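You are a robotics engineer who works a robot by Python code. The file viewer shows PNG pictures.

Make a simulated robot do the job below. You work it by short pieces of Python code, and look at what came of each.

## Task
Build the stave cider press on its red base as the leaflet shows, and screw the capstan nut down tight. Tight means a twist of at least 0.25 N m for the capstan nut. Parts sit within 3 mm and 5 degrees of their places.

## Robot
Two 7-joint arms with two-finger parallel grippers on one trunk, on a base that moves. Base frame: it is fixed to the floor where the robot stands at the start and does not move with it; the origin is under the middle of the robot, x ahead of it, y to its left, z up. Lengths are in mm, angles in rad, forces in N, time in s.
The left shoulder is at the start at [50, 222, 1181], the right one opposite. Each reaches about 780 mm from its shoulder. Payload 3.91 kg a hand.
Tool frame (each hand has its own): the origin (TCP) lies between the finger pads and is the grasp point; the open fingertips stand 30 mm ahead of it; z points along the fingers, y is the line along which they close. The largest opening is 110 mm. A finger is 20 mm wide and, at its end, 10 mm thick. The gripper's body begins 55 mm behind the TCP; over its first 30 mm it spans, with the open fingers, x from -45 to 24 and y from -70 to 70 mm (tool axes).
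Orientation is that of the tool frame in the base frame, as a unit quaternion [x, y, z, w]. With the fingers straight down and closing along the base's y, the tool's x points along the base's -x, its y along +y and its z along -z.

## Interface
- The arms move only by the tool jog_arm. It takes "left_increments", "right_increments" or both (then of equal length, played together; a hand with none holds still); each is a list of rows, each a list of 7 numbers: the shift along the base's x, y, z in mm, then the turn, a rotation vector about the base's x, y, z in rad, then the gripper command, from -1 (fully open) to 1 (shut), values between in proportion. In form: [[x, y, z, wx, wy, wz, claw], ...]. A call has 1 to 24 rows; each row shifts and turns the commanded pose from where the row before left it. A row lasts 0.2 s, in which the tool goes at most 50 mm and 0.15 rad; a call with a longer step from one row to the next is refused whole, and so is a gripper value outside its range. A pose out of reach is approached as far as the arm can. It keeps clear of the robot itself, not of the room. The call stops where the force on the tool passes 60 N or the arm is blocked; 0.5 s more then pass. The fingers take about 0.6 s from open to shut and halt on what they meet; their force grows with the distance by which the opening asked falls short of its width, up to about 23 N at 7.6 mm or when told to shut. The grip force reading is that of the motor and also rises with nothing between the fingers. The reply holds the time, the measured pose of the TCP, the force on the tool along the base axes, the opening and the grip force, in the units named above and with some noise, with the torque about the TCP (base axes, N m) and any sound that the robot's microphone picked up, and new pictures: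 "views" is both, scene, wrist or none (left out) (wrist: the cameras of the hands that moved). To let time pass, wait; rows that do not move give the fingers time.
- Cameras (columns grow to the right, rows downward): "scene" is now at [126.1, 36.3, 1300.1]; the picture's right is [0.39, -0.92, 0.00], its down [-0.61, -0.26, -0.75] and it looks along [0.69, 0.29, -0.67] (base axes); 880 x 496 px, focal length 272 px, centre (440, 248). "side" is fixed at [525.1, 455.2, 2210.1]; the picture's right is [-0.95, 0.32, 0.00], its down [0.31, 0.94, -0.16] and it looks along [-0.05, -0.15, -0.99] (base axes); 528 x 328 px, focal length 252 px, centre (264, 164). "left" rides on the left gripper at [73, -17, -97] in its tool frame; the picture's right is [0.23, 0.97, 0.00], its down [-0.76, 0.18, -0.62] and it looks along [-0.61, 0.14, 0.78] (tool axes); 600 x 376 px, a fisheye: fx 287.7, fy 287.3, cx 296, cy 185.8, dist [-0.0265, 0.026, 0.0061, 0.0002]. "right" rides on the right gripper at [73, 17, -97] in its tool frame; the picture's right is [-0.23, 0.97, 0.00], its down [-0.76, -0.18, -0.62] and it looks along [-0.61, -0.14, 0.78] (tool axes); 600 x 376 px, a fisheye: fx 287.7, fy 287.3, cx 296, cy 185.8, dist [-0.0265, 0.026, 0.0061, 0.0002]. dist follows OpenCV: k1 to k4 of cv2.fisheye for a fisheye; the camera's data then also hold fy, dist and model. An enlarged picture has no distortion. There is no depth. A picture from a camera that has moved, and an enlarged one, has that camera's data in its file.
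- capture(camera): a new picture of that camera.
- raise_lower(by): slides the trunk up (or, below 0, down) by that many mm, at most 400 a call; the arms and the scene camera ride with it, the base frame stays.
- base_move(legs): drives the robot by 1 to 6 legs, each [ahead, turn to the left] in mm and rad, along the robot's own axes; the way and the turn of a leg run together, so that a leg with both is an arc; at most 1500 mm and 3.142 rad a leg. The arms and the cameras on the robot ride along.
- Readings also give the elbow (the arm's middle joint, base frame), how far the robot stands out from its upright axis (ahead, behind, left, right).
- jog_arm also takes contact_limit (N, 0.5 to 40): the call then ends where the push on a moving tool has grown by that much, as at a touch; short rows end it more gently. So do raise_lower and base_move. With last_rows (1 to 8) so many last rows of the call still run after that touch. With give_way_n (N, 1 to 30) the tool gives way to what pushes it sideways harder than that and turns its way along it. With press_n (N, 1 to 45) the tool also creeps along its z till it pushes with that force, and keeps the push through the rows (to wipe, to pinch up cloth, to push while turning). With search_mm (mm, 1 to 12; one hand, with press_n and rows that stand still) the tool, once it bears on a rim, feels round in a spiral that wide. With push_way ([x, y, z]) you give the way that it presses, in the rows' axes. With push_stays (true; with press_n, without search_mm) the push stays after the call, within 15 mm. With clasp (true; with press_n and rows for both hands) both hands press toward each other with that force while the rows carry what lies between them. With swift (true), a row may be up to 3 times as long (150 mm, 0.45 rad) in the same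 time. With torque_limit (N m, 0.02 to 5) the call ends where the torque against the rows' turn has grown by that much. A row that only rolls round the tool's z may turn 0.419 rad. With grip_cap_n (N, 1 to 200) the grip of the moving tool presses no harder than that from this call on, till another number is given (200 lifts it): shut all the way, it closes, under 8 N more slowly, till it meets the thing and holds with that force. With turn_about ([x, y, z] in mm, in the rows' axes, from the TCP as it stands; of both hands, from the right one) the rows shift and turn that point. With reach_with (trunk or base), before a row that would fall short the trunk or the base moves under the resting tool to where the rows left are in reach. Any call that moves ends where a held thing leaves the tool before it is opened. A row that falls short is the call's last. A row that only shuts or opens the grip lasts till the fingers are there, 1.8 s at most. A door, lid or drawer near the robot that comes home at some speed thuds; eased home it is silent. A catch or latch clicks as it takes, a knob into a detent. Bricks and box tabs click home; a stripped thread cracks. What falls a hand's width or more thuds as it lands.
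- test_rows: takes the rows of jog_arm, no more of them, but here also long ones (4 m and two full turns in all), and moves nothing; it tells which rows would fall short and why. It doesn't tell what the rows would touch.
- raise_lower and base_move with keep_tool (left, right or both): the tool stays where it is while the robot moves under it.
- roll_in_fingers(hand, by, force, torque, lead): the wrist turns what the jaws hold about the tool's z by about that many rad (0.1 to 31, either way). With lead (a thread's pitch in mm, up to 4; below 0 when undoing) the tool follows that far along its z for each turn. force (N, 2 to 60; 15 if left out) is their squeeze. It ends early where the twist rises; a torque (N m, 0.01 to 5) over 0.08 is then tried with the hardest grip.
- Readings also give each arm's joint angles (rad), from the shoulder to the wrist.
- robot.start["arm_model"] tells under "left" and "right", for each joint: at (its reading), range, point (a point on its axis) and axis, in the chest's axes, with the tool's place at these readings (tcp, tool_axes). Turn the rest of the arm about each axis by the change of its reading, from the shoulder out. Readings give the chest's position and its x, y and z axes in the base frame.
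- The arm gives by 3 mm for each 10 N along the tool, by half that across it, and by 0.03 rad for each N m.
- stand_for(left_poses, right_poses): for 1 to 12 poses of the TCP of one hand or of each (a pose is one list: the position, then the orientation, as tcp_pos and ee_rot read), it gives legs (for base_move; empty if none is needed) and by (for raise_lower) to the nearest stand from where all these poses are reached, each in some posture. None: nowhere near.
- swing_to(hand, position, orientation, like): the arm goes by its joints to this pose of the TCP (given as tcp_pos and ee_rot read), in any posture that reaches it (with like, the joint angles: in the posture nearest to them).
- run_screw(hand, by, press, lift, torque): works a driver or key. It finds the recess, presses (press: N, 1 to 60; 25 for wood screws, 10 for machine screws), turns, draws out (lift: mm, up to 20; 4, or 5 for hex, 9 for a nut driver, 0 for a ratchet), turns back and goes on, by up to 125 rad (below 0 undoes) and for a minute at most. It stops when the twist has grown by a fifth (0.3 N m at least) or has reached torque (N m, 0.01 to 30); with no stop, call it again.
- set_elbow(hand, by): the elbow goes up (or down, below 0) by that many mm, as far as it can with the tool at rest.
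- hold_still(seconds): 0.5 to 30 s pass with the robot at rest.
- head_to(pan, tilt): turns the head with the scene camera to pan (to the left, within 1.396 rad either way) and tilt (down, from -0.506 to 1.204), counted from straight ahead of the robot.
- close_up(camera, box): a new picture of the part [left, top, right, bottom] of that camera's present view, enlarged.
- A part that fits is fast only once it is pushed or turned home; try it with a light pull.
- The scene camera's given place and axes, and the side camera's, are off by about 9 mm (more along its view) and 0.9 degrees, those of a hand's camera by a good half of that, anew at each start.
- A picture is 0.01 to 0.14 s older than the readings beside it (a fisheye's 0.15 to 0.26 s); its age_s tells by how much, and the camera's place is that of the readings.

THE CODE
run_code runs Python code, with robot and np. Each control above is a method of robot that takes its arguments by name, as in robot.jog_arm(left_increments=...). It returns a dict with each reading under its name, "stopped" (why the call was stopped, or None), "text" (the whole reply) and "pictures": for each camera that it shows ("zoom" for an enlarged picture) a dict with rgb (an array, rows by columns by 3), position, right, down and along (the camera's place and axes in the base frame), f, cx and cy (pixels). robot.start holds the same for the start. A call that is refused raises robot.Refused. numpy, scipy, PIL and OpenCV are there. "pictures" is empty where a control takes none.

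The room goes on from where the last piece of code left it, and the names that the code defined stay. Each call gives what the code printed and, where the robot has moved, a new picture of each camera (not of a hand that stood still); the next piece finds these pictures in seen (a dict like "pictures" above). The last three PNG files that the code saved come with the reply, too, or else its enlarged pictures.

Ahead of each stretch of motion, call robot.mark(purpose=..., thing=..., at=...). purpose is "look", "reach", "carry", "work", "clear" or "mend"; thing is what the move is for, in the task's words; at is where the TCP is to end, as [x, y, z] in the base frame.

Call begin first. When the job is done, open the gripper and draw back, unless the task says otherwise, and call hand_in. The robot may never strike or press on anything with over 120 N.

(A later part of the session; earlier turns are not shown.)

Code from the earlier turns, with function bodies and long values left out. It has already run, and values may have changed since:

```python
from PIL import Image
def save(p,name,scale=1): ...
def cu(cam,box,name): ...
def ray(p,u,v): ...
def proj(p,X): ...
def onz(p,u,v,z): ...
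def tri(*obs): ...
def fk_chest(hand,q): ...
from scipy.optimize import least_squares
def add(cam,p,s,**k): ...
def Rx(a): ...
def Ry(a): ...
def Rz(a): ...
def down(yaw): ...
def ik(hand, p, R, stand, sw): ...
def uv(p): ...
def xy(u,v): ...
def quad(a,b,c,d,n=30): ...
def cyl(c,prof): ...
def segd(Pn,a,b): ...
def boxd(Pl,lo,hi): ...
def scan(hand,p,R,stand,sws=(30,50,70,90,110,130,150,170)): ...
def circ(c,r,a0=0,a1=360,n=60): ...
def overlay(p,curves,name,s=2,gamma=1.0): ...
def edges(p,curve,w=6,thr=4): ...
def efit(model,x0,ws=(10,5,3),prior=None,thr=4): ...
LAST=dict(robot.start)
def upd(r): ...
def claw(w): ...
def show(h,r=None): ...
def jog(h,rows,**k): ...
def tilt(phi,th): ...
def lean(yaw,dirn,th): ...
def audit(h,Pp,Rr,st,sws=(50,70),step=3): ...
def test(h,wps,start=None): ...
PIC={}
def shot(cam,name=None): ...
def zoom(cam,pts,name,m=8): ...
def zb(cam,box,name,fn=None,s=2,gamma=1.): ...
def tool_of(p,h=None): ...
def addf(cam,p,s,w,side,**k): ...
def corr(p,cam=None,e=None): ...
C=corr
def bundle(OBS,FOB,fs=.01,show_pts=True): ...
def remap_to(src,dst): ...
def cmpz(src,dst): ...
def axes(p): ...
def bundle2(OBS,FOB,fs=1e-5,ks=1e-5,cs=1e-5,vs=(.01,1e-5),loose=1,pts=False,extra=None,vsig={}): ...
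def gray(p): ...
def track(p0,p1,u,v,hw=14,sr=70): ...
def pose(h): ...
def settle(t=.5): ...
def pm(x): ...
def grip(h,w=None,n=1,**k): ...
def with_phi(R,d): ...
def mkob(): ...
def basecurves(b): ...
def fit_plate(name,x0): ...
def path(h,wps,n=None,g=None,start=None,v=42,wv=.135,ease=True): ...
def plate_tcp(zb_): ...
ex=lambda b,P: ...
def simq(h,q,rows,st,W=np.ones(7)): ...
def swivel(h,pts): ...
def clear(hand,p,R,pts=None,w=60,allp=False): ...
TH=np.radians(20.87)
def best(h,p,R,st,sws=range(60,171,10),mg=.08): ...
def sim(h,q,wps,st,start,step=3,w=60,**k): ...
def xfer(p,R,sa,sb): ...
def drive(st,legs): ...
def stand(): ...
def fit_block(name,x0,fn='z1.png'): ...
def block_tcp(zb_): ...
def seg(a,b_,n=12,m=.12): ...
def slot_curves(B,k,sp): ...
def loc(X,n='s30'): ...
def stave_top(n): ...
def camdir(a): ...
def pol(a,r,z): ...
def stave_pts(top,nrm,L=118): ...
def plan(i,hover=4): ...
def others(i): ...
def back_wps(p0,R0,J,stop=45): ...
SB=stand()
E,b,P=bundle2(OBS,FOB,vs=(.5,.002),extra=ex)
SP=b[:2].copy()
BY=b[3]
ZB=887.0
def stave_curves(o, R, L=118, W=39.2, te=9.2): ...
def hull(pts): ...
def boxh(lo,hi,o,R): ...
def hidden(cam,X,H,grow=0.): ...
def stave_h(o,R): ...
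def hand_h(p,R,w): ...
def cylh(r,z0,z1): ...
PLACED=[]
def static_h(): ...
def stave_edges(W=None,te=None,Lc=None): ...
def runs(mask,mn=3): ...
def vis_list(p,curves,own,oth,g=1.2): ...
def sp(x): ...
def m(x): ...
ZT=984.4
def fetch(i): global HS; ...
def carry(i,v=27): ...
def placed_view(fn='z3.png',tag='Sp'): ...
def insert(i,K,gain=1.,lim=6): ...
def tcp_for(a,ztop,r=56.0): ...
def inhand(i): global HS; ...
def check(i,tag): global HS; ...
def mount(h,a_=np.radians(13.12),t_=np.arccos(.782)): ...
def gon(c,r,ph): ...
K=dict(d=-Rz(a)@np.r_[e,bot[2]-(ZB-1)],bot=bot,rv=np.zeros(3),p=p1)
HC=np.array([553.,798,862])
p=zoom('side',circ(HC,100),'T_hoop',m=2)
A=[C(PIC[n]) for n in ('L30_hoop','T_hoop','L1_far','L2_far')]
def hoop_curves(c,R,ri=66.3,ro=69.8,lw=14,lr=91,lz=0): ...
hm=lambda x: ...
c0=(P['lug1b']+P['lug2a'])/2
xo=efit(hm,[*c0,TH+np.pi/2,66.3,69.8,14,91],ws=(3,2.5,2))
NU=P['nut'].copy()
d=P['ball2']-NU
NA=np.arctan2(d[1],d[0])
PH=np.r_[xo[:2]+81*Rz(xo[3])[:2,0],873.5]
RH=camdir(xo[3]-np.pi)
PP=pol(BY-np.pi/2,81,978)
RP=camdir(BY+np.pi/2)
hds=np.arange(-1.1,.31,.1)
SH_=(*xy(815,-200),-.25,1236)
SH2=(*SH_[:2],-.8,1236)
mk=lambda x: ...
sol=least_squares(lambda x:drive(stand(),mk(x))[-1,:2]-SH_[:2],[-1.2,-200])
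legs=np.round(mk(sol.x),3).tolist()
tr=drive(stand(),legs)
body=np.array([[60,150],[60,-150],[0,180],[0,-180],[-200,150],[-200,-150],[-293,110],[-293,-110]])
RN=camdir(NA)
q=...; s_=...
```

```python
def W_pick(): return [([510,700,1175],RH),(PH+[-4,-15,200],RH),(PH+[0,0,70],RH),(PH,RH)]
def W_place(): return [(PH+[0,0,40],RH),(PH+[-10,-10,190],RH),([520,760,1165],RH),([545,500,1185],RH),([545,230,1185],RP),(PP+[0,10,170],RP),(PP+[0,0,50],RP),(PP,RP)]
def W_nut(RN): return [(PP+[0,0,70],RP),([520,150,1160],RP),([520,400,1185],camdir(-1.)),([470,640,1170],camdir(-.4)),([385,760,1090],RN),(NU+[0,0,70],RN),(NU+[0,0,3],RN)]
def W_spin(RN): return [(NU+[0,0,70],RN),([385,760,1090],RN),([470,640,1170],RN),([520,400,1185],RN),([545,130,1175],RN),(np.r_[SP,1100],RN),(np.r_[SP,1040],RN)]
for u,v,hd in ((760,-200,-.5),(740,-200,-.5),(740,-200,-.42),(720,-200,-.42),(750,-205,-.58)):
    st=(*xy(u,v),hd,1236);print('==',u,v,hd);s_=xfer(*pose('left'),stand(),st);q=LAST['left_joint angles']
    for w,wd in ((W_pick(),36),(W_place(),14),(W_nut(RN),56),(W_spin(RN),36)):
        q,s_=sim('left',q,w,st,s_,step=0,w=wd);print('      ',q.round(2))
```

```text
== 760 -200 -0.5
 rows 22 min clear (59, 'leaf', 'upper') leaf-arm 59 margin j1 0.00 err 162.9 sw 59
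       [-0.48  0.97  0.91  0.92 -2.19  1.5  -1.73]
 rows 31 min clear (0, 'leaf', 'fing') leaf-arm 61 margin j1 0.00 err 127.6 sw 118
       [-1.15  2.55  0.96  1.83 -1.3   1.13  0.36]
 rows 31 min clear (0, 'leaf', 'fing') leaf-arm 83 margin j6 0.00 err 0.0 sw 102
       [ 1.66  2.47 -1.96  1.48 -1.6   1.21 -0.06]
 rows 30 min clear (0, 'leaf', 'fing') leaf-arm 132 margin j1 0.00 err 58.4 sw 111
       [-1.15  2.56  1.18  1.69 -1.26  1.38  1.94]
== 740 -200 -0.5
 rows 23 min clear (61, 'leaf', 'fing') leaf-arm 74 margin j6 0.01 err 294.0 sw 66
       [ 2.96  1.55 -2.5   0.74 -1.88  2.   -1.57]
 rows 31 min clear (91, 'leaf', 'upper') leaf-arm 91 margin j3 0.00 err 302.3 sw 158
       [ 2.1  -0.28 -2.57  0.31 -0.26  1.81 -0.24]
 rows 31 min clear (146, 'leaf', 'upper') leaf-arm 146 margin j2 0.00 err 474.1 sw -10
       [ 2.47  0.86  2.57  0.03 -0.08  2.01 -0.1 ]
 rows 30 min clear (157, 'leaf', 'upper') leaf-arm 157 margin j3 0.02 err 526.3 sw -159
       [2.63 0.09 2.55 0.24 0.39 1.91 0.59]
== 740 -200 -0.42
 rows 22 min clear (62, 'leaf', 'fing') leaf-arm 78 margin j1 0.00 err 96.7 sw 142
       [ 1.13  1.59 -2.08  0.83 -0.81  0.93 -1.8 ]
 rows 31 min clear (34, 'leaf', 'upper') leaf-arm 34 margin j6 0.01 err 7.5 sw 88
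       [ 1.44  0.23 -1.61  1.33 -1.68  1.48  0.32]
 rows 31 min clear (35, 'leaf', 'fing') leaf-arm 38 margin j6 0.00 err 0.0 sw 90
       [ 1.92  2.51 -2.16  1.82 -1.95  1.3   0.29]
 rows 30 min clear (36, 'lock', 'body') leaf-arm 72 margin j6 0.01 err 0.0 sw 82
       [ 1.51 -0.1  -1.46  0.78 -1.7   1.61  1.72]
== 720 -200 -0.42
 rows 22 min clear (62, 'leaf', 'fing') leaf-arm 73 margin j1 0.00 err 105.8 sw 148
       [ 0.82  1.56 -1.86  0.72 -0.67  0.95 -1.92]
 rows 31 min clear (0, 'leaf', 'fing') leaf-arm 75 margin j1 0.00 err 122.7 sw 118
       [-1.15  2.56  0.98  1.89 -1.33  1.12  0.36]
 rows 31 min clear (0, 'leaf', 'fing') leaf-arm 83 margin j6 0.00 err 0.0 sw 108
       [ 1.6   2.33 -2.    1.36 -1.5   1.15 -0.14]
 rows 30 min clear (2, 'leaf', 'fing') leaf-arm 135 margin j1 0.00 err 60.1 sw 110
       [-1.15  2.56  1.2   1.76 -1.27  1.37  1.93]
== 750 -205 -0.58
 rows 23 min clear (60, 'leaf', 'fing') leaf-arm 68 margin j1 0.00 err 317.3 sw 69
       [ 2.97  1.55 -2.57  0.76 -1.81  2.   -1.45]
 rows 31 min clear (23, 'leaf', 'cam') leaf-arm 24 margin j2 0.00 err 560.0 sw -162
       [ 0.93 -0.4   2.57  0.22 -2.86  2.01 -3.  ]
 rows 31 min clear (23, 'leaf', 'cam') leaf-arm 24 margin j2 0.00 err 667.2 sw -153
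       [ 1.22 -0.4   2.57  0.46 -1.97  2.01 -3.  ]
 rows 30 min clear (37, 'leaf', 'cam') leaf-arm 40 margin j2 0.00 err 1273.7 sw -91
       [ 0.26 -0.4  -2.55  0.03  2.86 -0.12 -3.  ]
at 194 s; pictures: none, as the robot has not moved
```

```python
for u,h1,h2 in ((800,-.1,-.72),(785,-.1,-.66)):
    SH_=(*xy(u,-200),h1,1236);SH2=(*SH_[:2],h2,1236);print('==',u)
    s_=xfer(*pose('left'),stand(),SH_);print(s_[0])
    q,s_=sim('left',LAST['left_joint angles'],[([490,730,1165],RH),(PH+[-4,-12,190],RH),(PH+[0,0,70],RH),(PH,RH)],SH_,s_,step=0,w=36);print(q.round(2))
    Rm=Rz(.45)@RH
    q,s_=sim('left',q,[(PH+[0,0,40],RH),(PH+[-25,-15,190],RH),([470,760,1150],Rz(.2)@RH),([470,600,1185],Rm)],SH_,s_,step=0,w=14);print(q.round(2))
    s_=xfer(*s_,SH_,SH2);print(s_[0])
    q,s_=sim('left',q,[(PP+[0,30,190],RP),(PP+[0,0,110],RP),(PP,RP)],SH2,s_,step=0,w=14);print(q.round(2))
    q,s_=sim('left',q,[(PP+[0,0,70],RP),([505,130,1160],camdir(-1.)),([480,330,1185],camdir(-.4))],SH2,s_,step=0,w=56);print(q.round(2))
    s_=xfer(*s_,SH2,SH_);print(s_[0])
    q,s_=sim('left',q,[([370,745,1130],RN),(NU+[0,0,70],RN),(NU+[0,0,3],RN)],SH_,s_,step=0,w=56);print(q.round(2))
    q,s_=sim('left',q,[(NU+[0,0,70],RN),([385,740,1120],RN),([470,560,1185],RN)],SH_,s_,step=0,w=36);print(q.round(2))
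    s_=xfer(*s_,SH_,SH2);print(s_[0])
    q,s_=sim('left',q,[([550,70,1160],camdir(0)),(np.r_[SP,1100],camdir(0)),(np.r_[SP,1040],camdir(0))],SH2,s_,step=0,w=36);print(q.round(2))
```

```text
== 800
[ 461.271  518.425 1199.924]
 rows 17 min clear (64, 'leaf', 'fing') leaf-arm 151 margin j6 0.16 err 0.0 sw 120
[ 1.35  1.15 -1.98  0.88 -1.23  1.05 -1.44]
 rows 15 min clear (81, 'leaf', 'fing') leaf-arm 155 margin j6 0.14 err 0.0 sw 88
[ 2.07  1.15 -1.71  1.88 -1.28  1.81  0.1 ]
[ 548.567  305.196 1185.   ]
 rows 12 min clear (45, 'leaf', 'back') leaf-arm 56 margin j6 0.21 err 0.0 sw 104
[ 1.62  0.48 -1.88  1.4  -1.48  1.3   0.41]
 rows 13 min clear (46, 'leaf', 'back') leaf-arm 62 margin j6 0.21 err 0.0 sw 88
[ 2.21  1.24 -1.76  2.16 -1.17  1.8   1.26]
[ 399.783  580.348 1185.   ]
 rows 14 min clear (35, 'lock', 'body') leaf-arm 134 margin j6 0.03 err 0.0 sw 108
[ 1.96  1.74 -2.52  1.91 -1.85  1.06  0.8 ]
 rows 14 min clear (36, 'lock', 'body') leaf-arm 134 margin j3 0.08 err 0.0 sw 94
[ 2.15  1.04 -1.82  1.89 -1.22  1.72  1.37]
[ 525.325  272.641 1185.   ]
 rows 12 min clear (47, 'leaf', 'fing') leaf-arm 108 margin j6 0.30 err 0.0 sw 109
[ 1.69  0.19 -1.9   0.88 -1.28  1.42  1.38]
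== 785
[ 466.615  504.409 1199.924]
 rows 18 min clear (64, 'leaf', 'fing') leaf-arm 141 margin j6 0.14 err 0.0 sw 121
[ 1.34  1.15 -1.98  0.84 -1.2   1.06 -1.49]
 rows 15 min clear (81, 'leaf', 'fing') leaf-arm 145 margin j6 0.13 err 0.0 sw 87
[ 2.08  1.19 -1.71  1.89 -1.29  1.83  0.07]
[ 557.414  335.887 1185.   ]
 rows 13 min clear (45, 'leaf', 'back') leaf-arm 56 margin j6 0.20 err 0.0 sw 104
[ 1.62  0.43 -1.88  1.4  -1.48  1.3   0.4 ]
 rows 13 min clear (46, 'leaf', 'back') leaf-arm 62 margin j6 0.23 err 0.0 sw 90
[ 2.2   1.2  -1.76  2.15 -1.16  1.78  1.24]
[ 407.537  553.891 1185.   ]
 rows 14 min clear (35, 'lock', 'body') leaf-arm 134 margin j6 0.01 err 0.0 sw 105
[ 2.01  1.8  -2.54  1.89 -1.86  1.1   0.73]
 rows 14 min clear (36, 'lock', 'body') leaf-arm 134 margin j3 0.07 err 0.0 sw 93
[ 2.16  1.09 -1.82  1.91 -1.22  1.74  1.35]
[ 536.167  301.997 1185.   ]
 rows 12 min clear (44, 'leaf', 'fing') leaf-arm 108 margin j6 0.28 err 0.0 sw 109
[ 1.69  0.14 -1.89  0.89 -1.28  1.42  1.37]
at 194 s; pictures: none, as the robot has not moved
```

```python
p0,R0=pose('right')
robot.mark(purpose='clear',thing='stave',at=[470,-70,1170])
grip('right',26);PLACED.append(6)
w=[(np.r_[p0[:2],1040],R0),([545,-55,1120],R0),([470,-70,1170],down(.1))]
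q,s_=sim('right',LAST['right_joint angles'],w,SB,(p0,R0),step=0,w=26)
r=jog('right',path('right',w,v=36)[0]);settle()
placed_view('z3.png')
cv=[c for k in PLACED for c in stave_curves(pol(BY-k*np.pi/4,56,ZT),Rz(BY-k*np.pi/4),ZT-ZB,39.6,10.2)[3:]]
p=zoom('side',circ([*SP,950],105),'T31',m=2);overlay(C(p),cv,'z1.png',2.5,.8)
p=zoom('right',np.r_[circ([*SP,985],70),circ([*SP,890],76)],'R31',m=4);overlay(C(p),cv,'z2.png',2,.8)
```

```text
right t 194.5 stop None p [577.098 -37.358 987.425] z [ 0.001  0.005 -1.   ] yaw 0.3604 F [-0.2, -1.1, -0.8] T [-0.01, 0.01, 0.01] w 25.8 gf 0.1
    q [1.639, 1.065, -1.852, 1.829, -1.592, 1.344, -2.576] elbow [389.5, -252.0, 1241.5] chest [106.0, 182.0, 1235.8]
     {'left_mean force': [0.11, 0.02, 0.09], 'right_mean force': [0.28, 0.21, 0.3], "right joints allow a turn about the tool's z of": [5.585, -0.349]}
 rows 9 min clear (172, 'leaf', 'body') leaf-arm 226 margin j6 0.16 err 0.0 sw 83
right t 196.9 stop None p [ 470.873  -69.811 1165.438] z [-0.002 -0.006 -1.   ] yaw 0.0998 F [0.5, -1.0, 0.4] T [-0.03, 0.01, 0.03] w 25.8 gf 0.0
    q [2.046, 1.339, -1.628, 2.176, -1.243, 1.843, -2.197] elbow [318.8, -295.2, 1274.6] chest [105.9, 182.4, 1236.1]
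     {"right joints allow a turn about the tool's z of": [5.236, -0.698]}
  mean F [-0.09, -0.14, -0.07] [-0.2, -0.21, 0.46]
at 197 s; pictures: scene, right, side, z3.png, z1.png, z2.png
```

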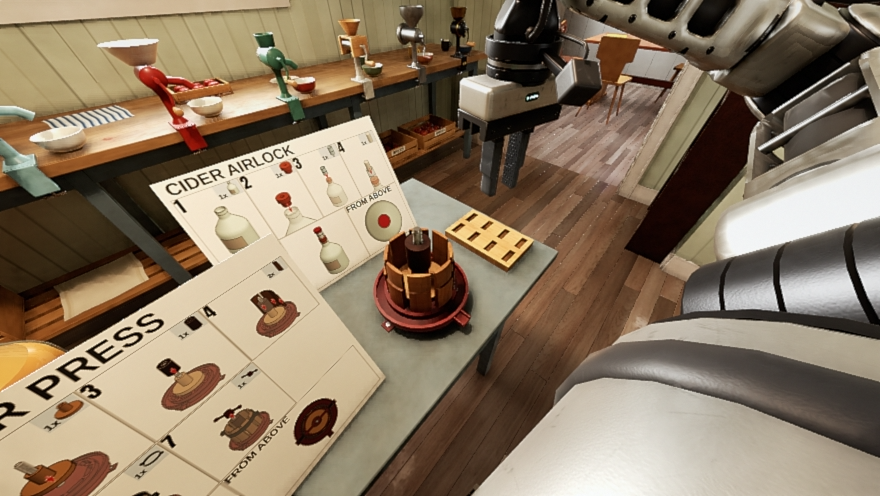

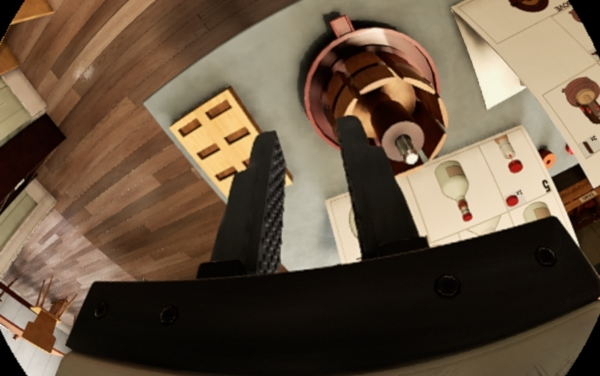

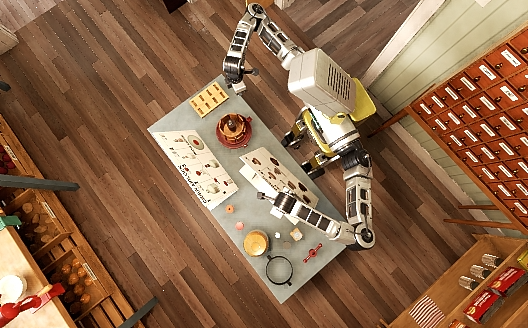

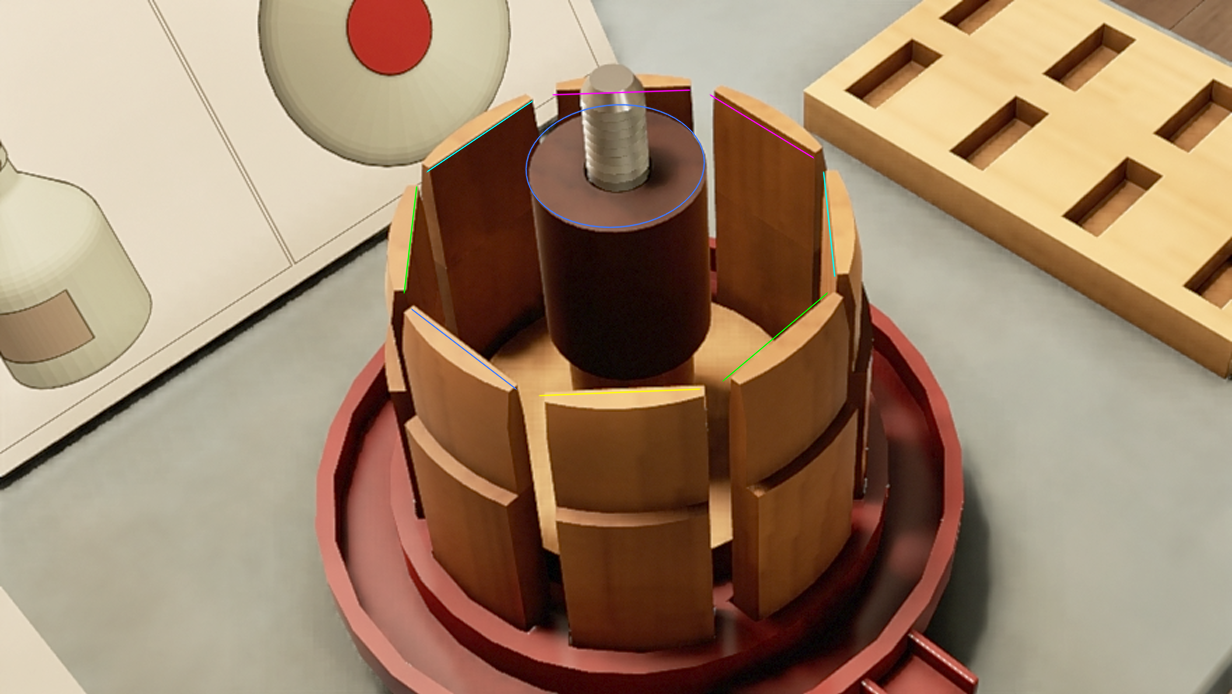

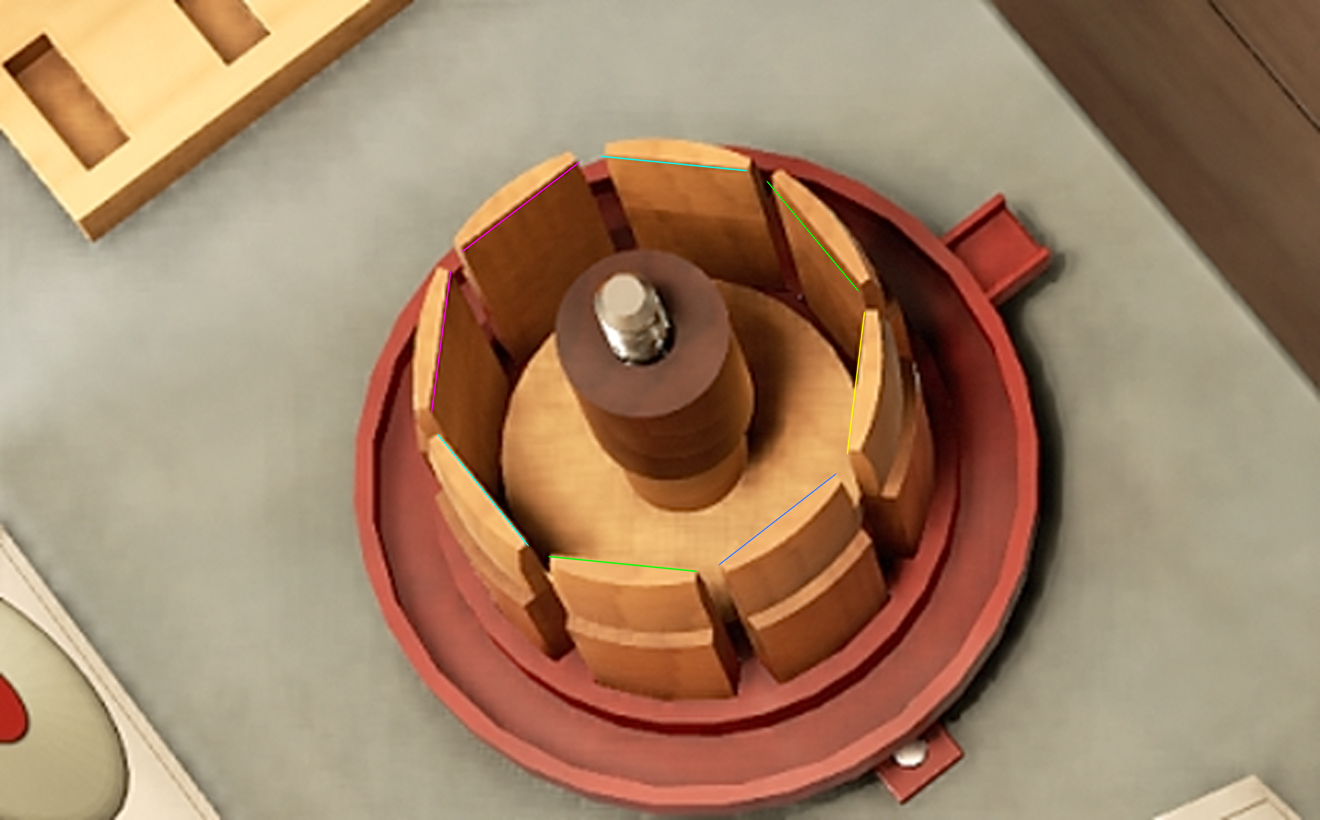

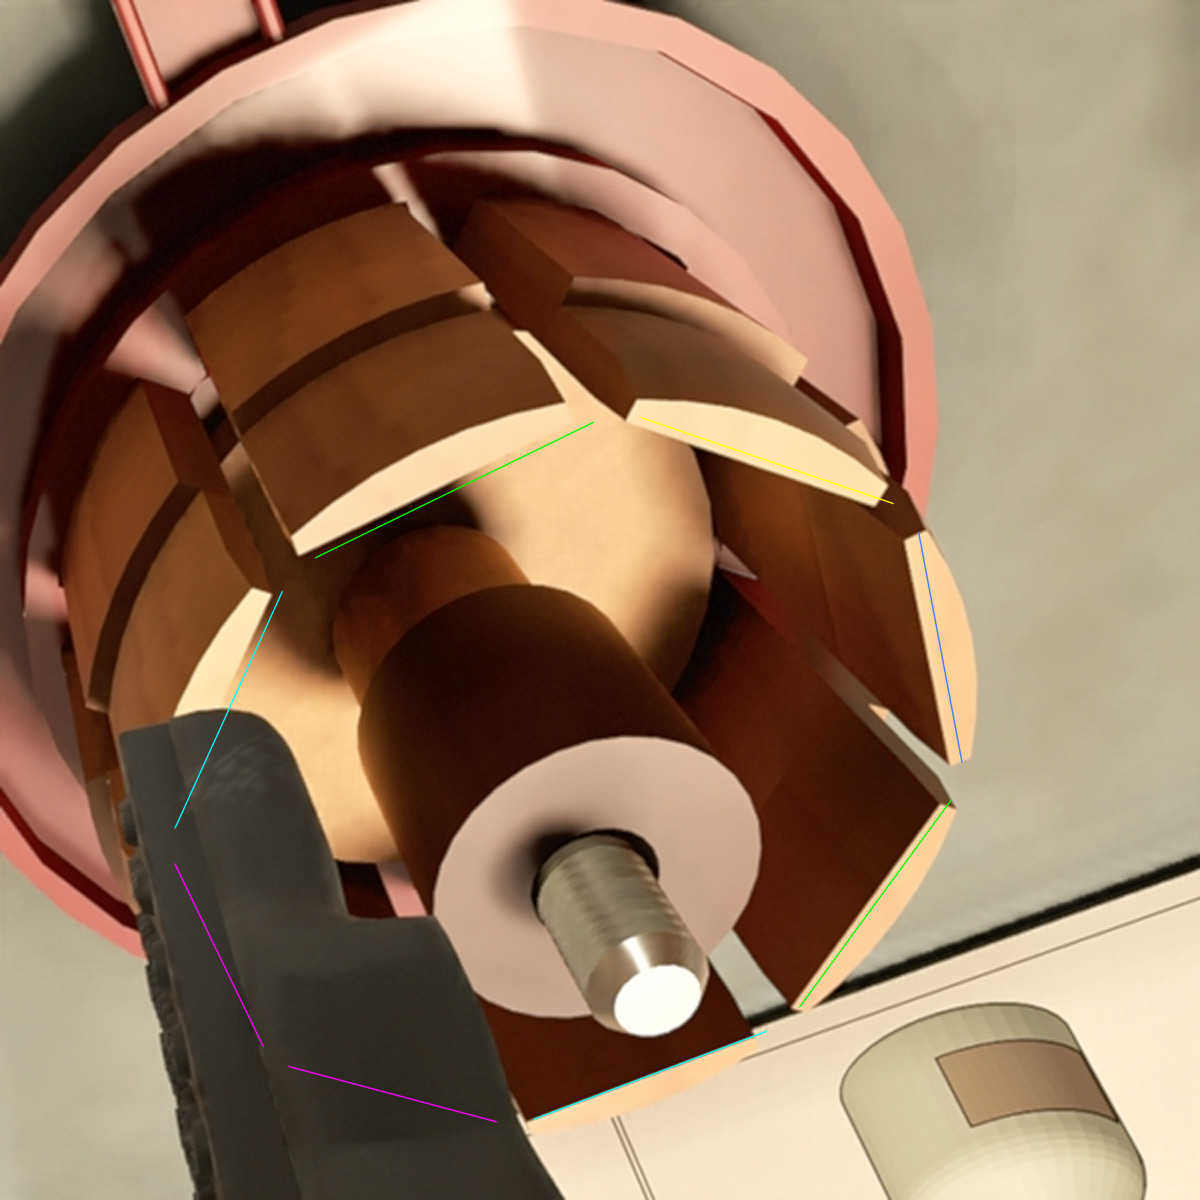

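```python
SH_=(*xy(800,-200),-.1,1236)
mk=lambda x:[[-45,x[0]],[x[1],0],[70,SH_[2]-stand()[2]-x[0]]]
sol=least_squares(lambda x:drive(stand(),mk(x))[-1,:2]-SH_[:2],[-1.2,-200]);legs=np.round(mk(sol.x),3).tolist();tr=drive(stand(),legs)
bv=max(uv(t[:2]+Rz(t[2])[:2,:2]@q)[1] for t in tr for q in body)
def arm_at(h,st):
    pc,Rq,pts,_=fk_chest(h,LAST[h+'_joint angles']);Rc=Rz(st[2]);c=np.array([st[0],st[1],st[3]]);return Rc@pc+c,Rc@Rq,pts[[1,3,5]]@Rc.T+c
def drive_clear(tr): return min(clear(h,*arm_at(h,(*t,stand()[3])),w=LAST[h+'_gripper_width']) for t in tr[::3] for h in('left','right'))
cl=drive_clear(tr);print(legs,bv,cl);assert bv<-40 and cl[0]>35
robot.mark(purpose='reach',thing='hoop',at=PH.round(1).tolist())
r=upd(robot.base_move(legs=legs));show('left',r);assert not r['stopped']
r=upd(robot.head_to(pan=.25,tilt=.72));SH_=stand();print(SH_,uv(SH_[:2]))
w=[([490,730,1165],RH),(PH+[-4,-12,190],RH),(PH+[0,0,60],RH)]
rows=path('left',w,g=claw(36),v=36)[0];o=simq('left',LAST['left_joint angles'],rows,SH_);cl=min(clear('left',x[1],x[2],x[3],64) for x in o);print(cl,max(x[4] for x in o),o[-1][0]);test('left',w+[(PH,RH)])
assert cl[0]>40
jog('left',rows);settle()
p=C(zoom('left',np.concatenate(hoop_curves(xo[:3],Rz(xo[3]))),'L32',m=6))
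xo2=efit(lambda x:[(p,c) for c in hoop_curves(x[:3],Rz(x[3]),*xo[4:6],x[4],x[5])],[*xo[:4],14.3,91.3],ws=(7,4,2.5),thr=.8)
overlay(p,hoop_curves(xo2[:3],Rz(xo2[3]),*xo[4:6],*xo2[4:])+[circ([*xo2[:2],xo2[2]-20],xo[4])],'z1.png',2,.6)
```

```text
[[-45.0, -1.317], [-182.648, 0.0], [70.0, 1.053]] -47.03626871809338 (63, 'leaf', 'fing')
left t 204.9 stop None p [ 461.699  511.475 1199.678] z [-0.003  0.001 -1.   ] yaw 2.0231 F [0.1, 0.1, -0.1] T [0.0, -0.02, 0.0] w 63.8 gf 0.1
    q [2.093, 0.939, -1.695, 1.901, -1.182, 1.752, -0.035] elbow [313.3, 753.7, 1329.0] chest [49.6, 326.9, 1235.5]
(49.8, 327.2, -0.10559928528913085, 1235.5) [ 797.177 -200.352]
(62, 'leaf', 'fing') 1.0200186832734267e-12 [ 1.533  1.253 -1.974  1.007 -1.336  1.193 -1.385]
test: every row is in reach
left t 210.5 stop None p [523.128 873.983 933.454] z [ 0.003 -0.002 -1.   ] yaw 1.9391 F [-0.5, -0.3, 0.9] T [-0.01, -0.01, 0.0] w 35.5 gf 0.1
    q [1.532, 1.258, -1.974, 1.014, -1.335, 1.192, -1.386] elbow [262.0, 804.6, 1223.3] chest [49.8, 327.1, 1236.0]
     {"left joints allow a turn about the tool's z of": [1.571, -4.363]}
  mean F [-0.37, 0.32, 0.13] [-0.12, -0.25, 0.18]
  fit n 140 med 0.25 x [552.402 798.242 862.386   1.934  15.595  91.037]
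at 211 s; pictures: scene, right, left, side, z1.png
```

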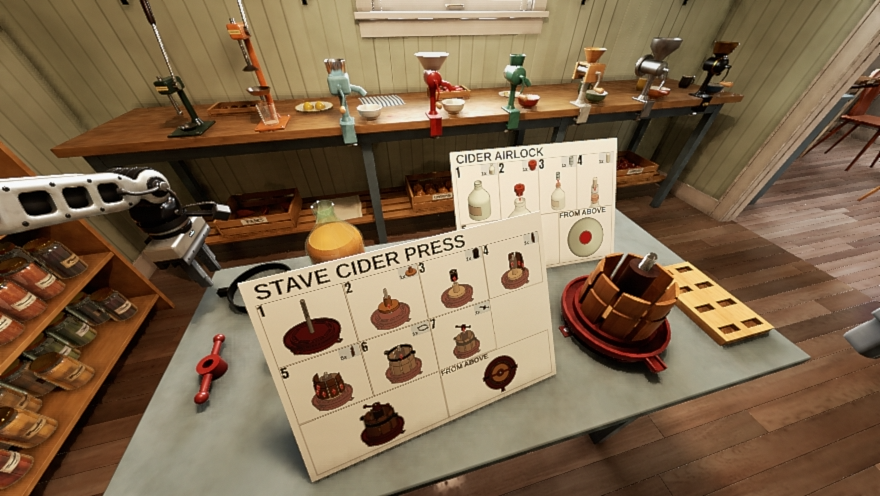

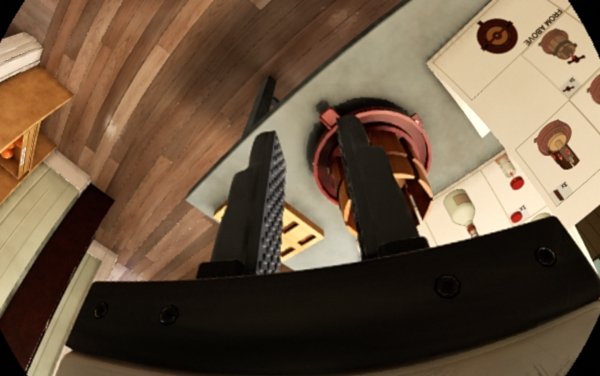

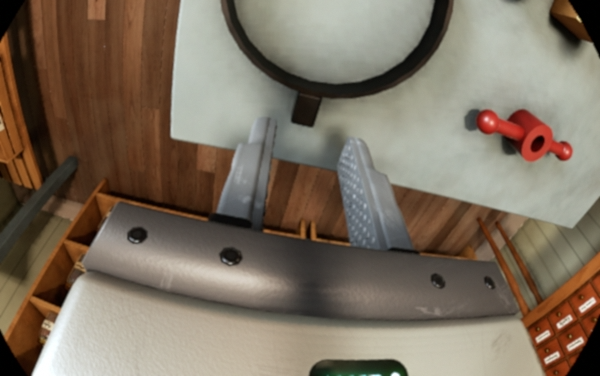

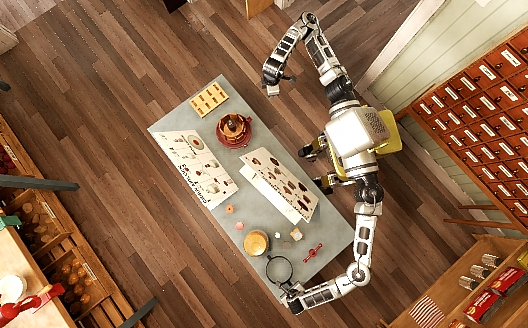

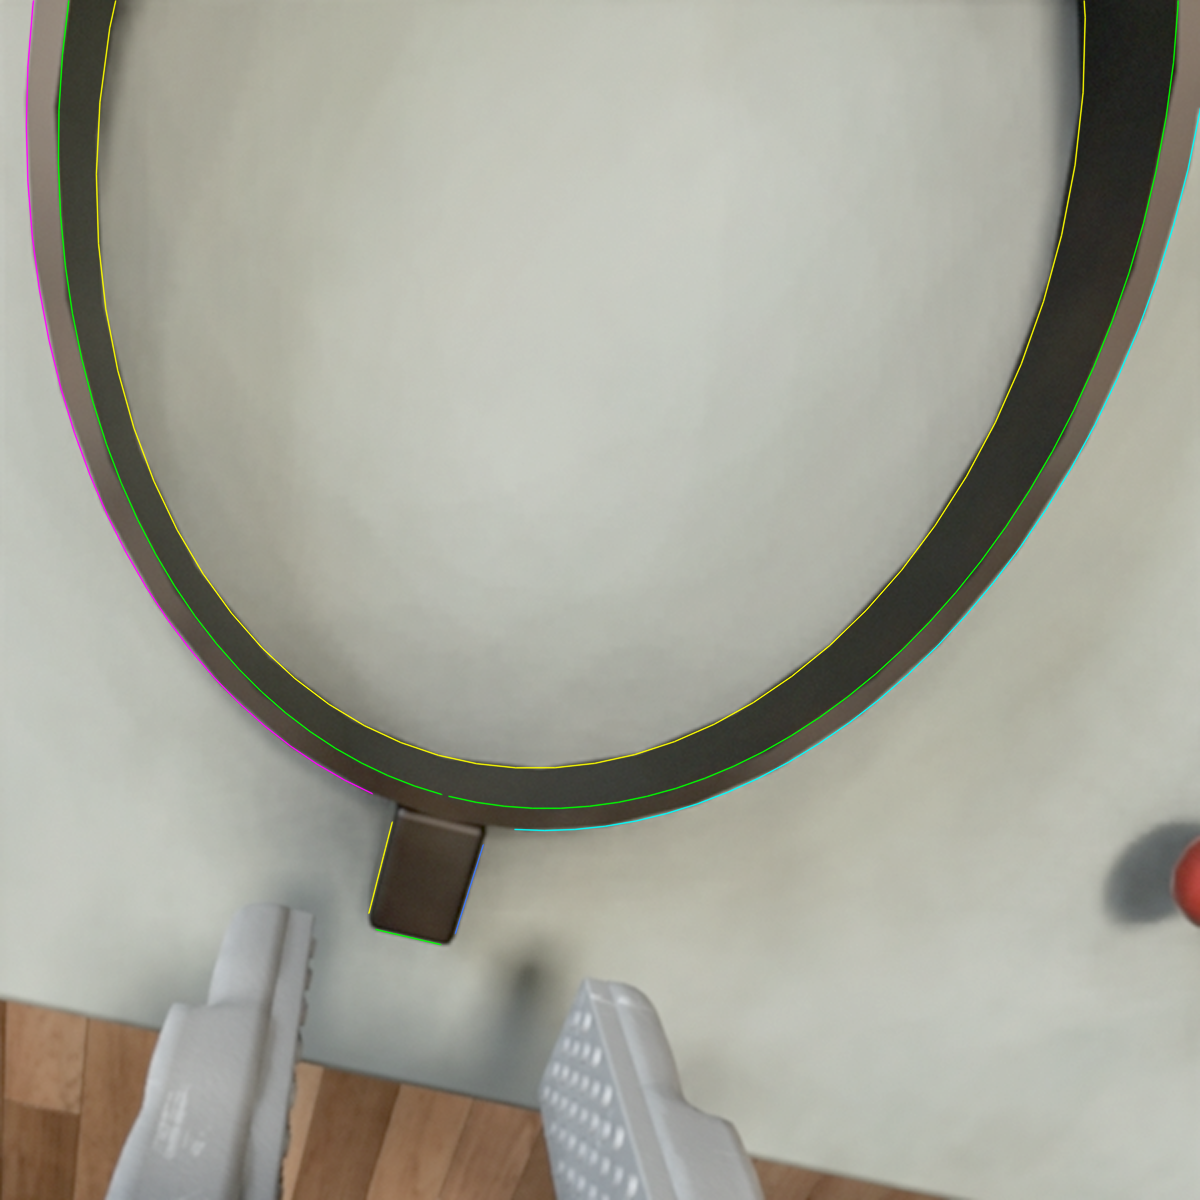

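```python
zoom('left',circ(NU-[0,0,10],68),'L32_nut',m=4);zoom('scene',circ(NU-[0,0,10],68),'S32_nut',m=2)
xo[:4]=xo2[:4];PH=np.r_[xo[:2]+81*Rz(xo[3])[:2,0],874.];RH=camdir(xo[3]-np.pi)
r=jog('left',path('left',[(PH,RH)],n=6)[0],contact_limit=4)
p0,R0=pose('left');print(p0-PH);assert np.linalg.norm(p0-PH)<3.2
grip('left');p0,R0=pose('left')
robot.mark(purpose='carry',thing='hoop',at=PP.round(1).tolist())
jog('left',[[0,0,d,0,0,0,1] for d in (1,2,4,6,7,6,4)]);settle(.6)
def fit_hoop(tag,x0,scene=True):
    p1,R1=pose('left')
    def hp(x): return p1+R1@x[:3],R1@Ry(x[3])@Rx(x[4])@np.diag([-1,1,-1])
    pts=np.concatenate(hoop_curves(*hp(x0)));ph=C(zoom('left',pts,'L'+tag,m=6));ps=C(zoom('scene',np.r_[pts,pts-[0,0,40]],'S'+tag,m=6))
    def m(x):
        c,R=hp(x);return [(ph,c+k@R.T) for k in (circ([0,0,0],xo[4],-90,90,80),circ([0,0,0],xo[5],22,90,30),circ([0,0,0],xo[5],-90,-22,30),circ([0,0,-20],xo[4],-90,90,80))]
    x=efit(m,x0,ws=(8,4,2.5),thr=.8,prior=lambda x:np.tile(np.r_[(x[1])/.5,x[4]/.005]/4,16));c,R=hp(x)
    cv=hoop_curves(c,R,*xo[4:])+[c+circ([0,0,-20],xo[4])@R.T]
    overlay(ph,cv,'z1.png',1.6,.6);overlay(ps,cv,'z2.png',1.3,.6);print('centre',c,'axis',R[:,2]);return x
x0=np.r_[R0.T@(xo[:3]-p0),0,0];print(x0);x0[1]=0
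xh=fit_hoop('33',x0)
```

```text
left t 213.9 stop None p [524.437 875.157 872.982] z [ 0.003  0.    -1.   ] yaw 1.9378 F [-0.6, -0.5, 0.2] T [0.02, -0.01, -0.02] w 35.5 gf 0.1
    q [1.339, 1.154, -1.958, 0.864, -1.223, 1.059, -1.463] elbow [279.7, 793.4, 1195.3] chest [49.7, 327.1, 1236.0]
     {"left joints allow a turn about the tool's z of": [1.571, -4.538]}
[ 0.79   1.191 -1.018]
left t 214.5 stop None p [524.53  875.106 872.852] z [ 0.003 -0.001 -1.   ] yaw 1.9374 F [-0.4, 0.4, 0.6] T [0.02, 0.0, -0.01] w 15.9 gf 23.0
    q [1.337, 1.154, -1.957, 0.862, -1.223, 1.059, -1.464] elbow [279.7, 793.4, 1195.3] chest [49.8, 327.1, 1236.0]
     {'left_mean force': [0.11, -0.22, -0.01], 'right_mean force': [0.22, 0.19, -0.08], "left joints allow a turn about the tool's z of": [1.571, -4.538]}
left t 216.4 stop None p [524.785 874.802 903.987] z [-0.002  0.005 -1.   ] yaw 1.9358 F [0.2, 0.6, -2.3] T [0.21, 0.07, 0.05] w 16.0 gf 23.2
    q [1.428, 1.204, -1.953, 0.939, -1.295, 1.129, -1.415] elbow [272.6, 798.3, 1208.1] chest [50.0, 327.4, 1236.0]
     {"left joints allow a turn about the tool's z of": [1.571, -4.363]}
  mean F [-0.07, 0.1, -2.27] [0.23, -0.16, 0.0]
[81.732  1.556 10.583  0.     0.   ]
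  fit n 247 med 0.41 x [79.313  0.811 11.211  0.039  0.003]
centre [552.364 800.4   892.161] axis [-0.014  0.03   0.999]
at 217 s; pictures: scene, left, side, z1.png, z2.png
```

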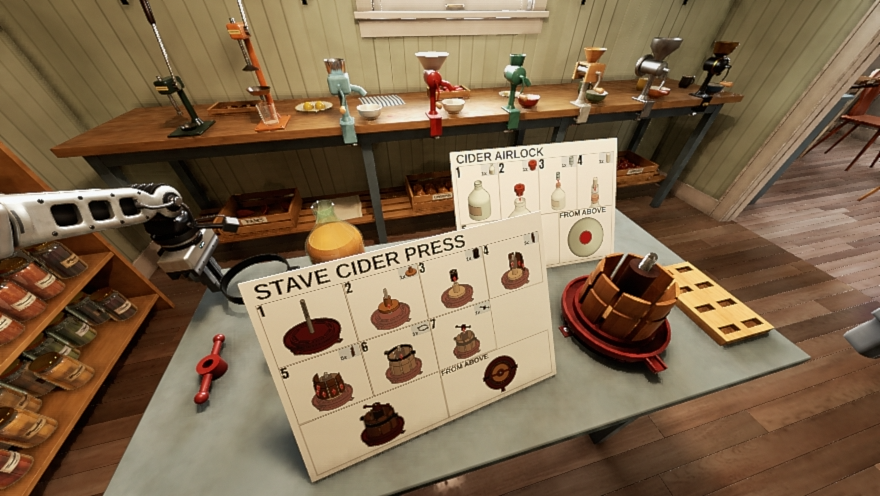

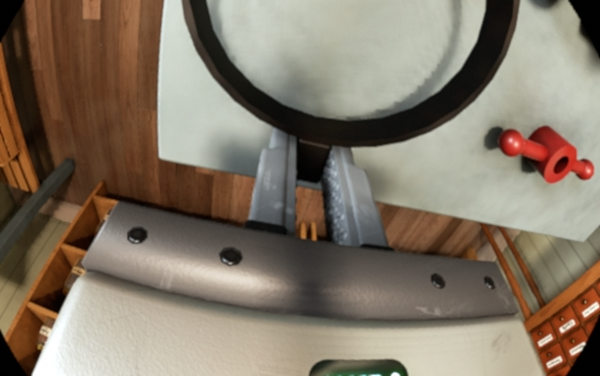

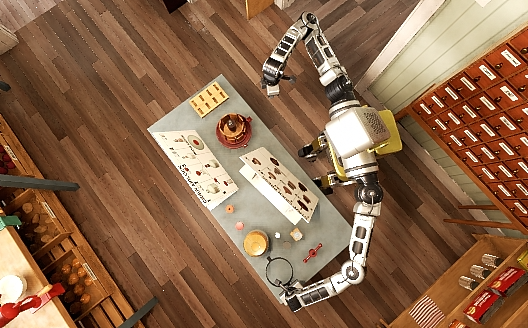

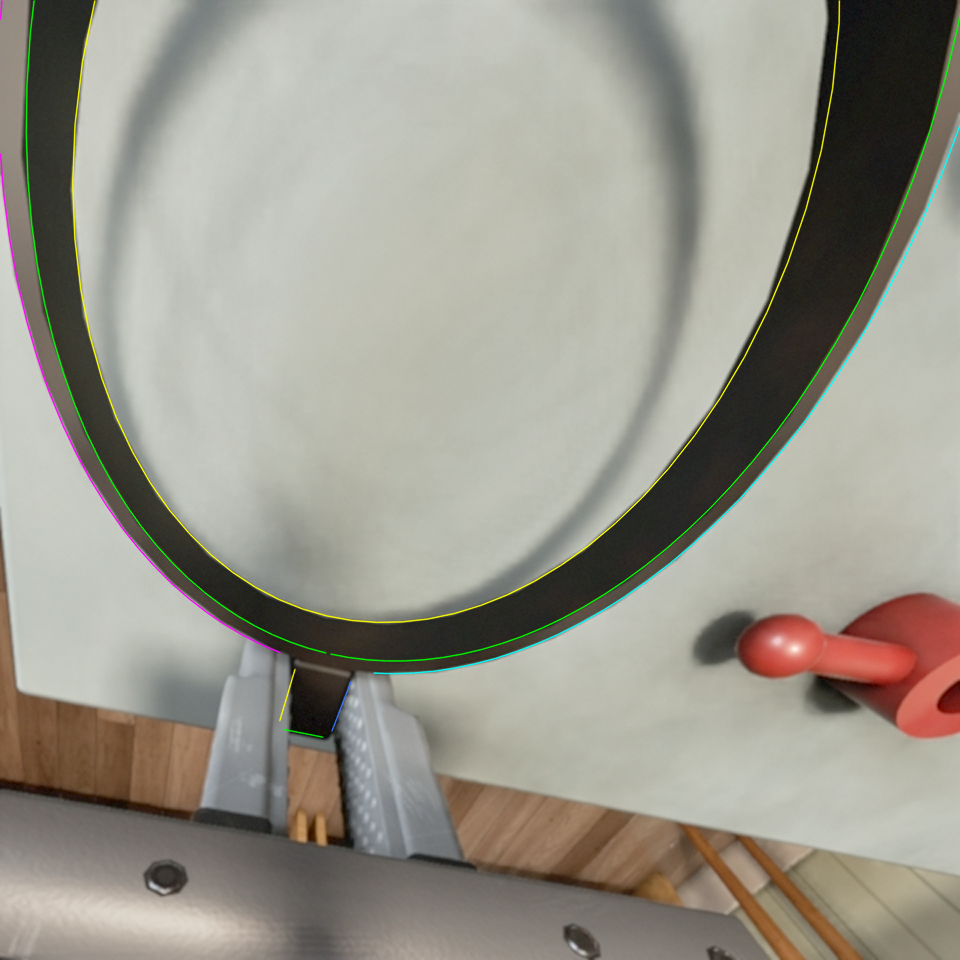

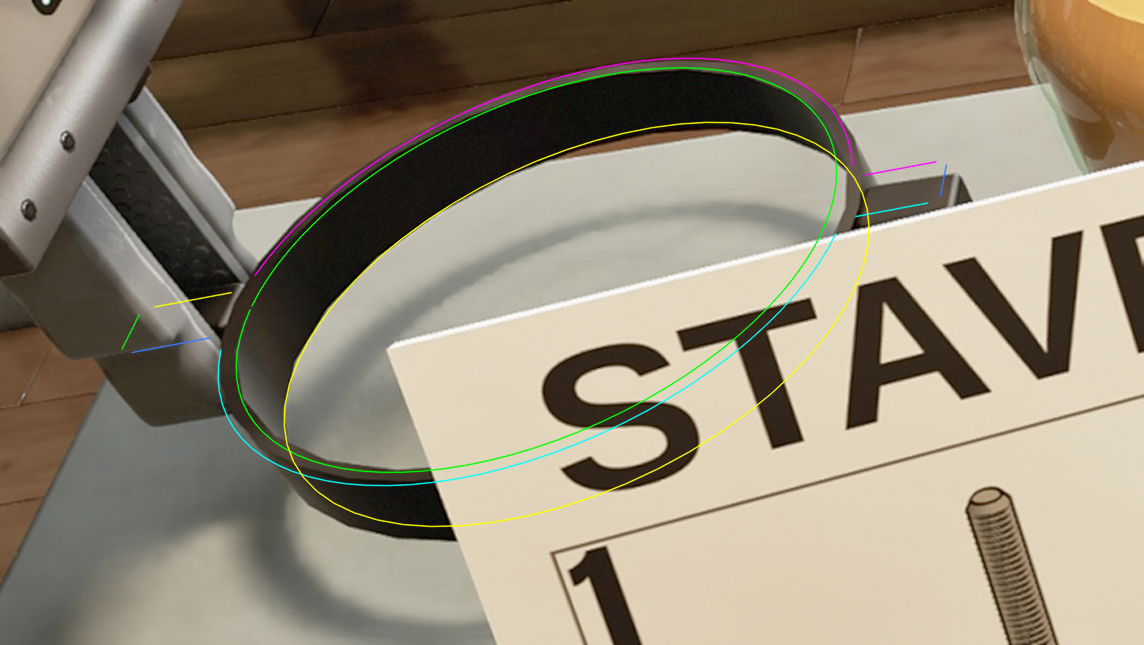

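```python
xh=fit_hoop('34',np.array([81.7,0,10.6,0,0.]))
Image.fromarray(shot('scene')['rgb']).save('z3.png')
```

```text
fit n 247 med 0.4 x [79.336  0.803 11.206  0.039  0.003]
centre [552.38  800.381 892.166] axis [-0.014  0.03   0.999]
at 217 s; pictures: z1.png, z2.png, z3.png
```

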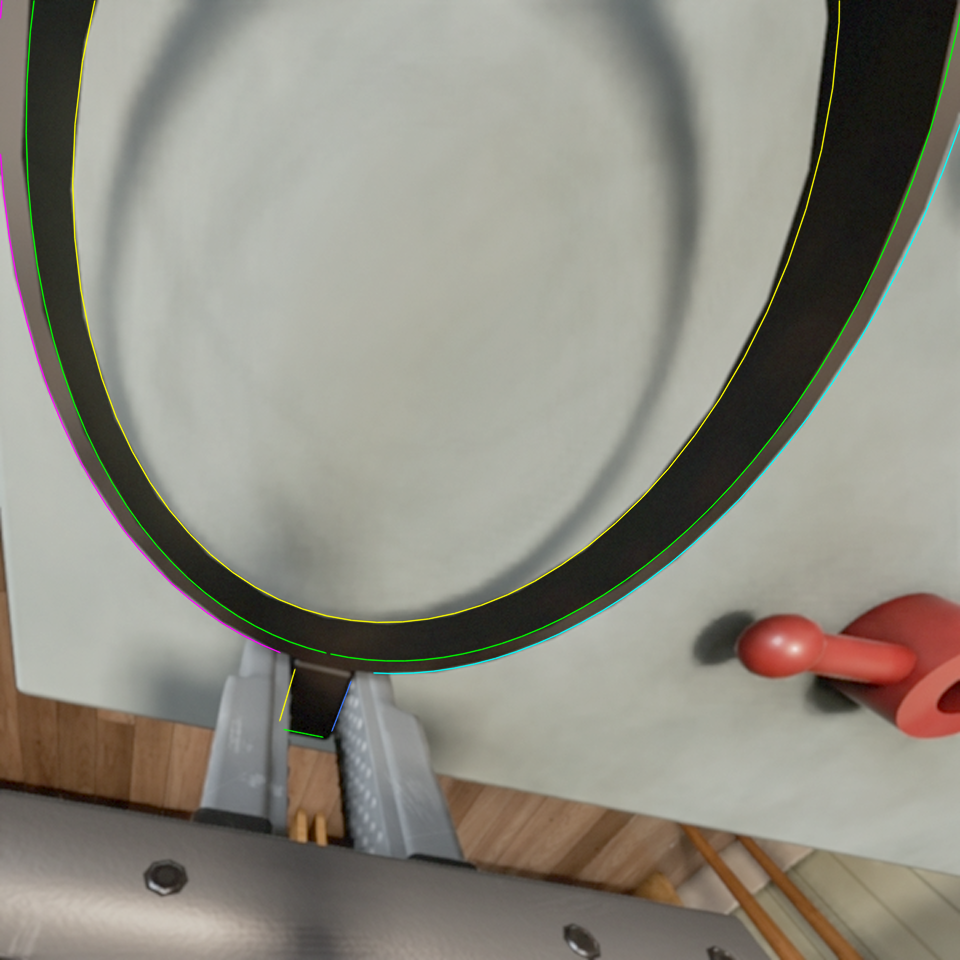

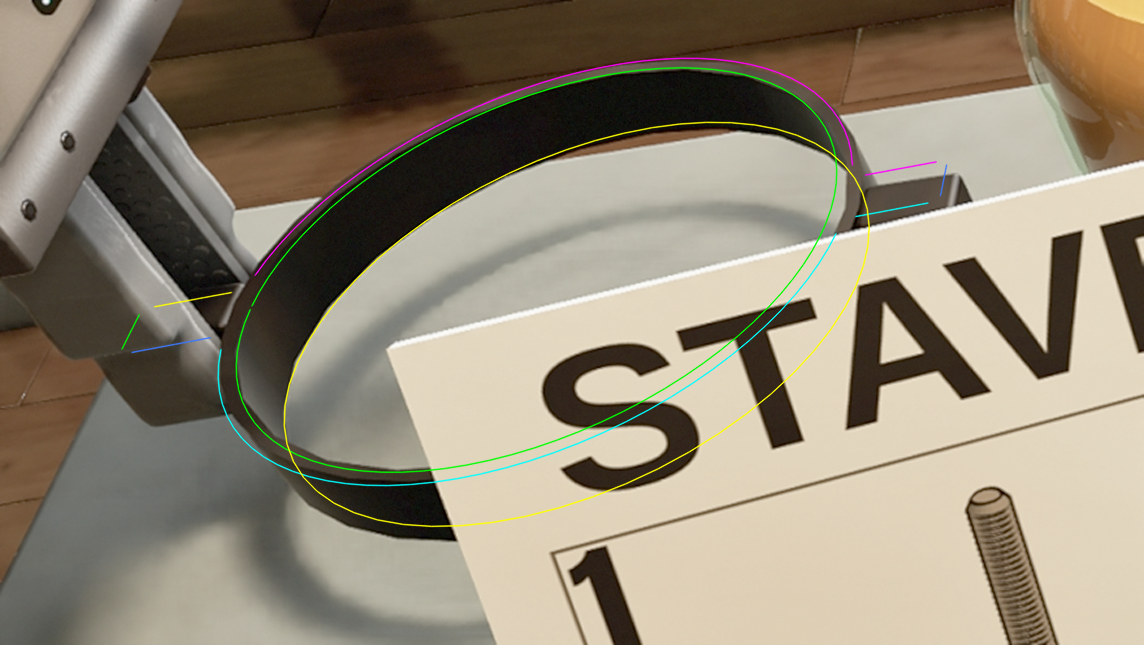

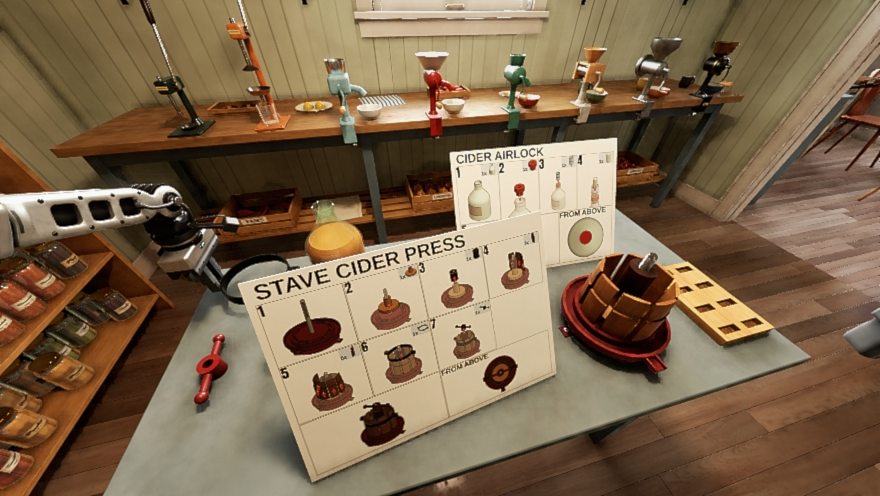

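```python
p1,R1=pose('left')
def hp(x,p1=p1,R1=R1): return p1+R1@x[:3],R1@Ry(x[3])@Rx(x[4])@np.diag([-1,1,-1])
ph=C(PIC['L34']);ps=C(PIC['S34']);pf=C(shot('left','Lf34'))
def m(x):
    c,R=hp(x);H=x[5]
    L=[(ph,c+k@R.T) for k in (circ([0,0,0],xo[4],-90,90,80),circ([0,0,0],xo[5],22,90,30),circ([0,0,0],xo[5],-90,-22,30),circ([0,0,-H],xo[4],-110,110,80))]
    L+=[(ps,c+x[6:9]+k@R.T) for k in (circ([0,0,0],xo[4],-170,60,80),circ([0,0,0],xo[5],-160,-30,30),circ([0,0,-H],xo[4],-150,10,60))]
    return L
x=efit(m,[81,0.5,11,-0.01,0,21,0,0,0],ws=(12,6,3),thr=.8,prior=lambda x:np.tile(np.r_[x[6:9]/1.5]/4,16))
c,R=hp(x);print(c,R[:,2])
cv=hoop_curves(c,R,*xo[4:])+[c+circ([0,0,-x[5]],xo[4])@R.T]
overlay(ph,cv,'z1.png',1.6,.6);overlay(ps,[k+x[6:9] for k in cv],'z2.png',1.3,.6);overlay(pf,cv,'z3.png',2,.6)
```

```text
fit n 429 med 0.34 x [80.768  0.432 11.094 -0.002 -0.002 21.667  0.32   1.056 -1.122]
[553.237 799.175 892.27 ] [ 0.005 -0.006  1.   ]
at 217 s; pictures: z1.png, z2.png, z3.png
```

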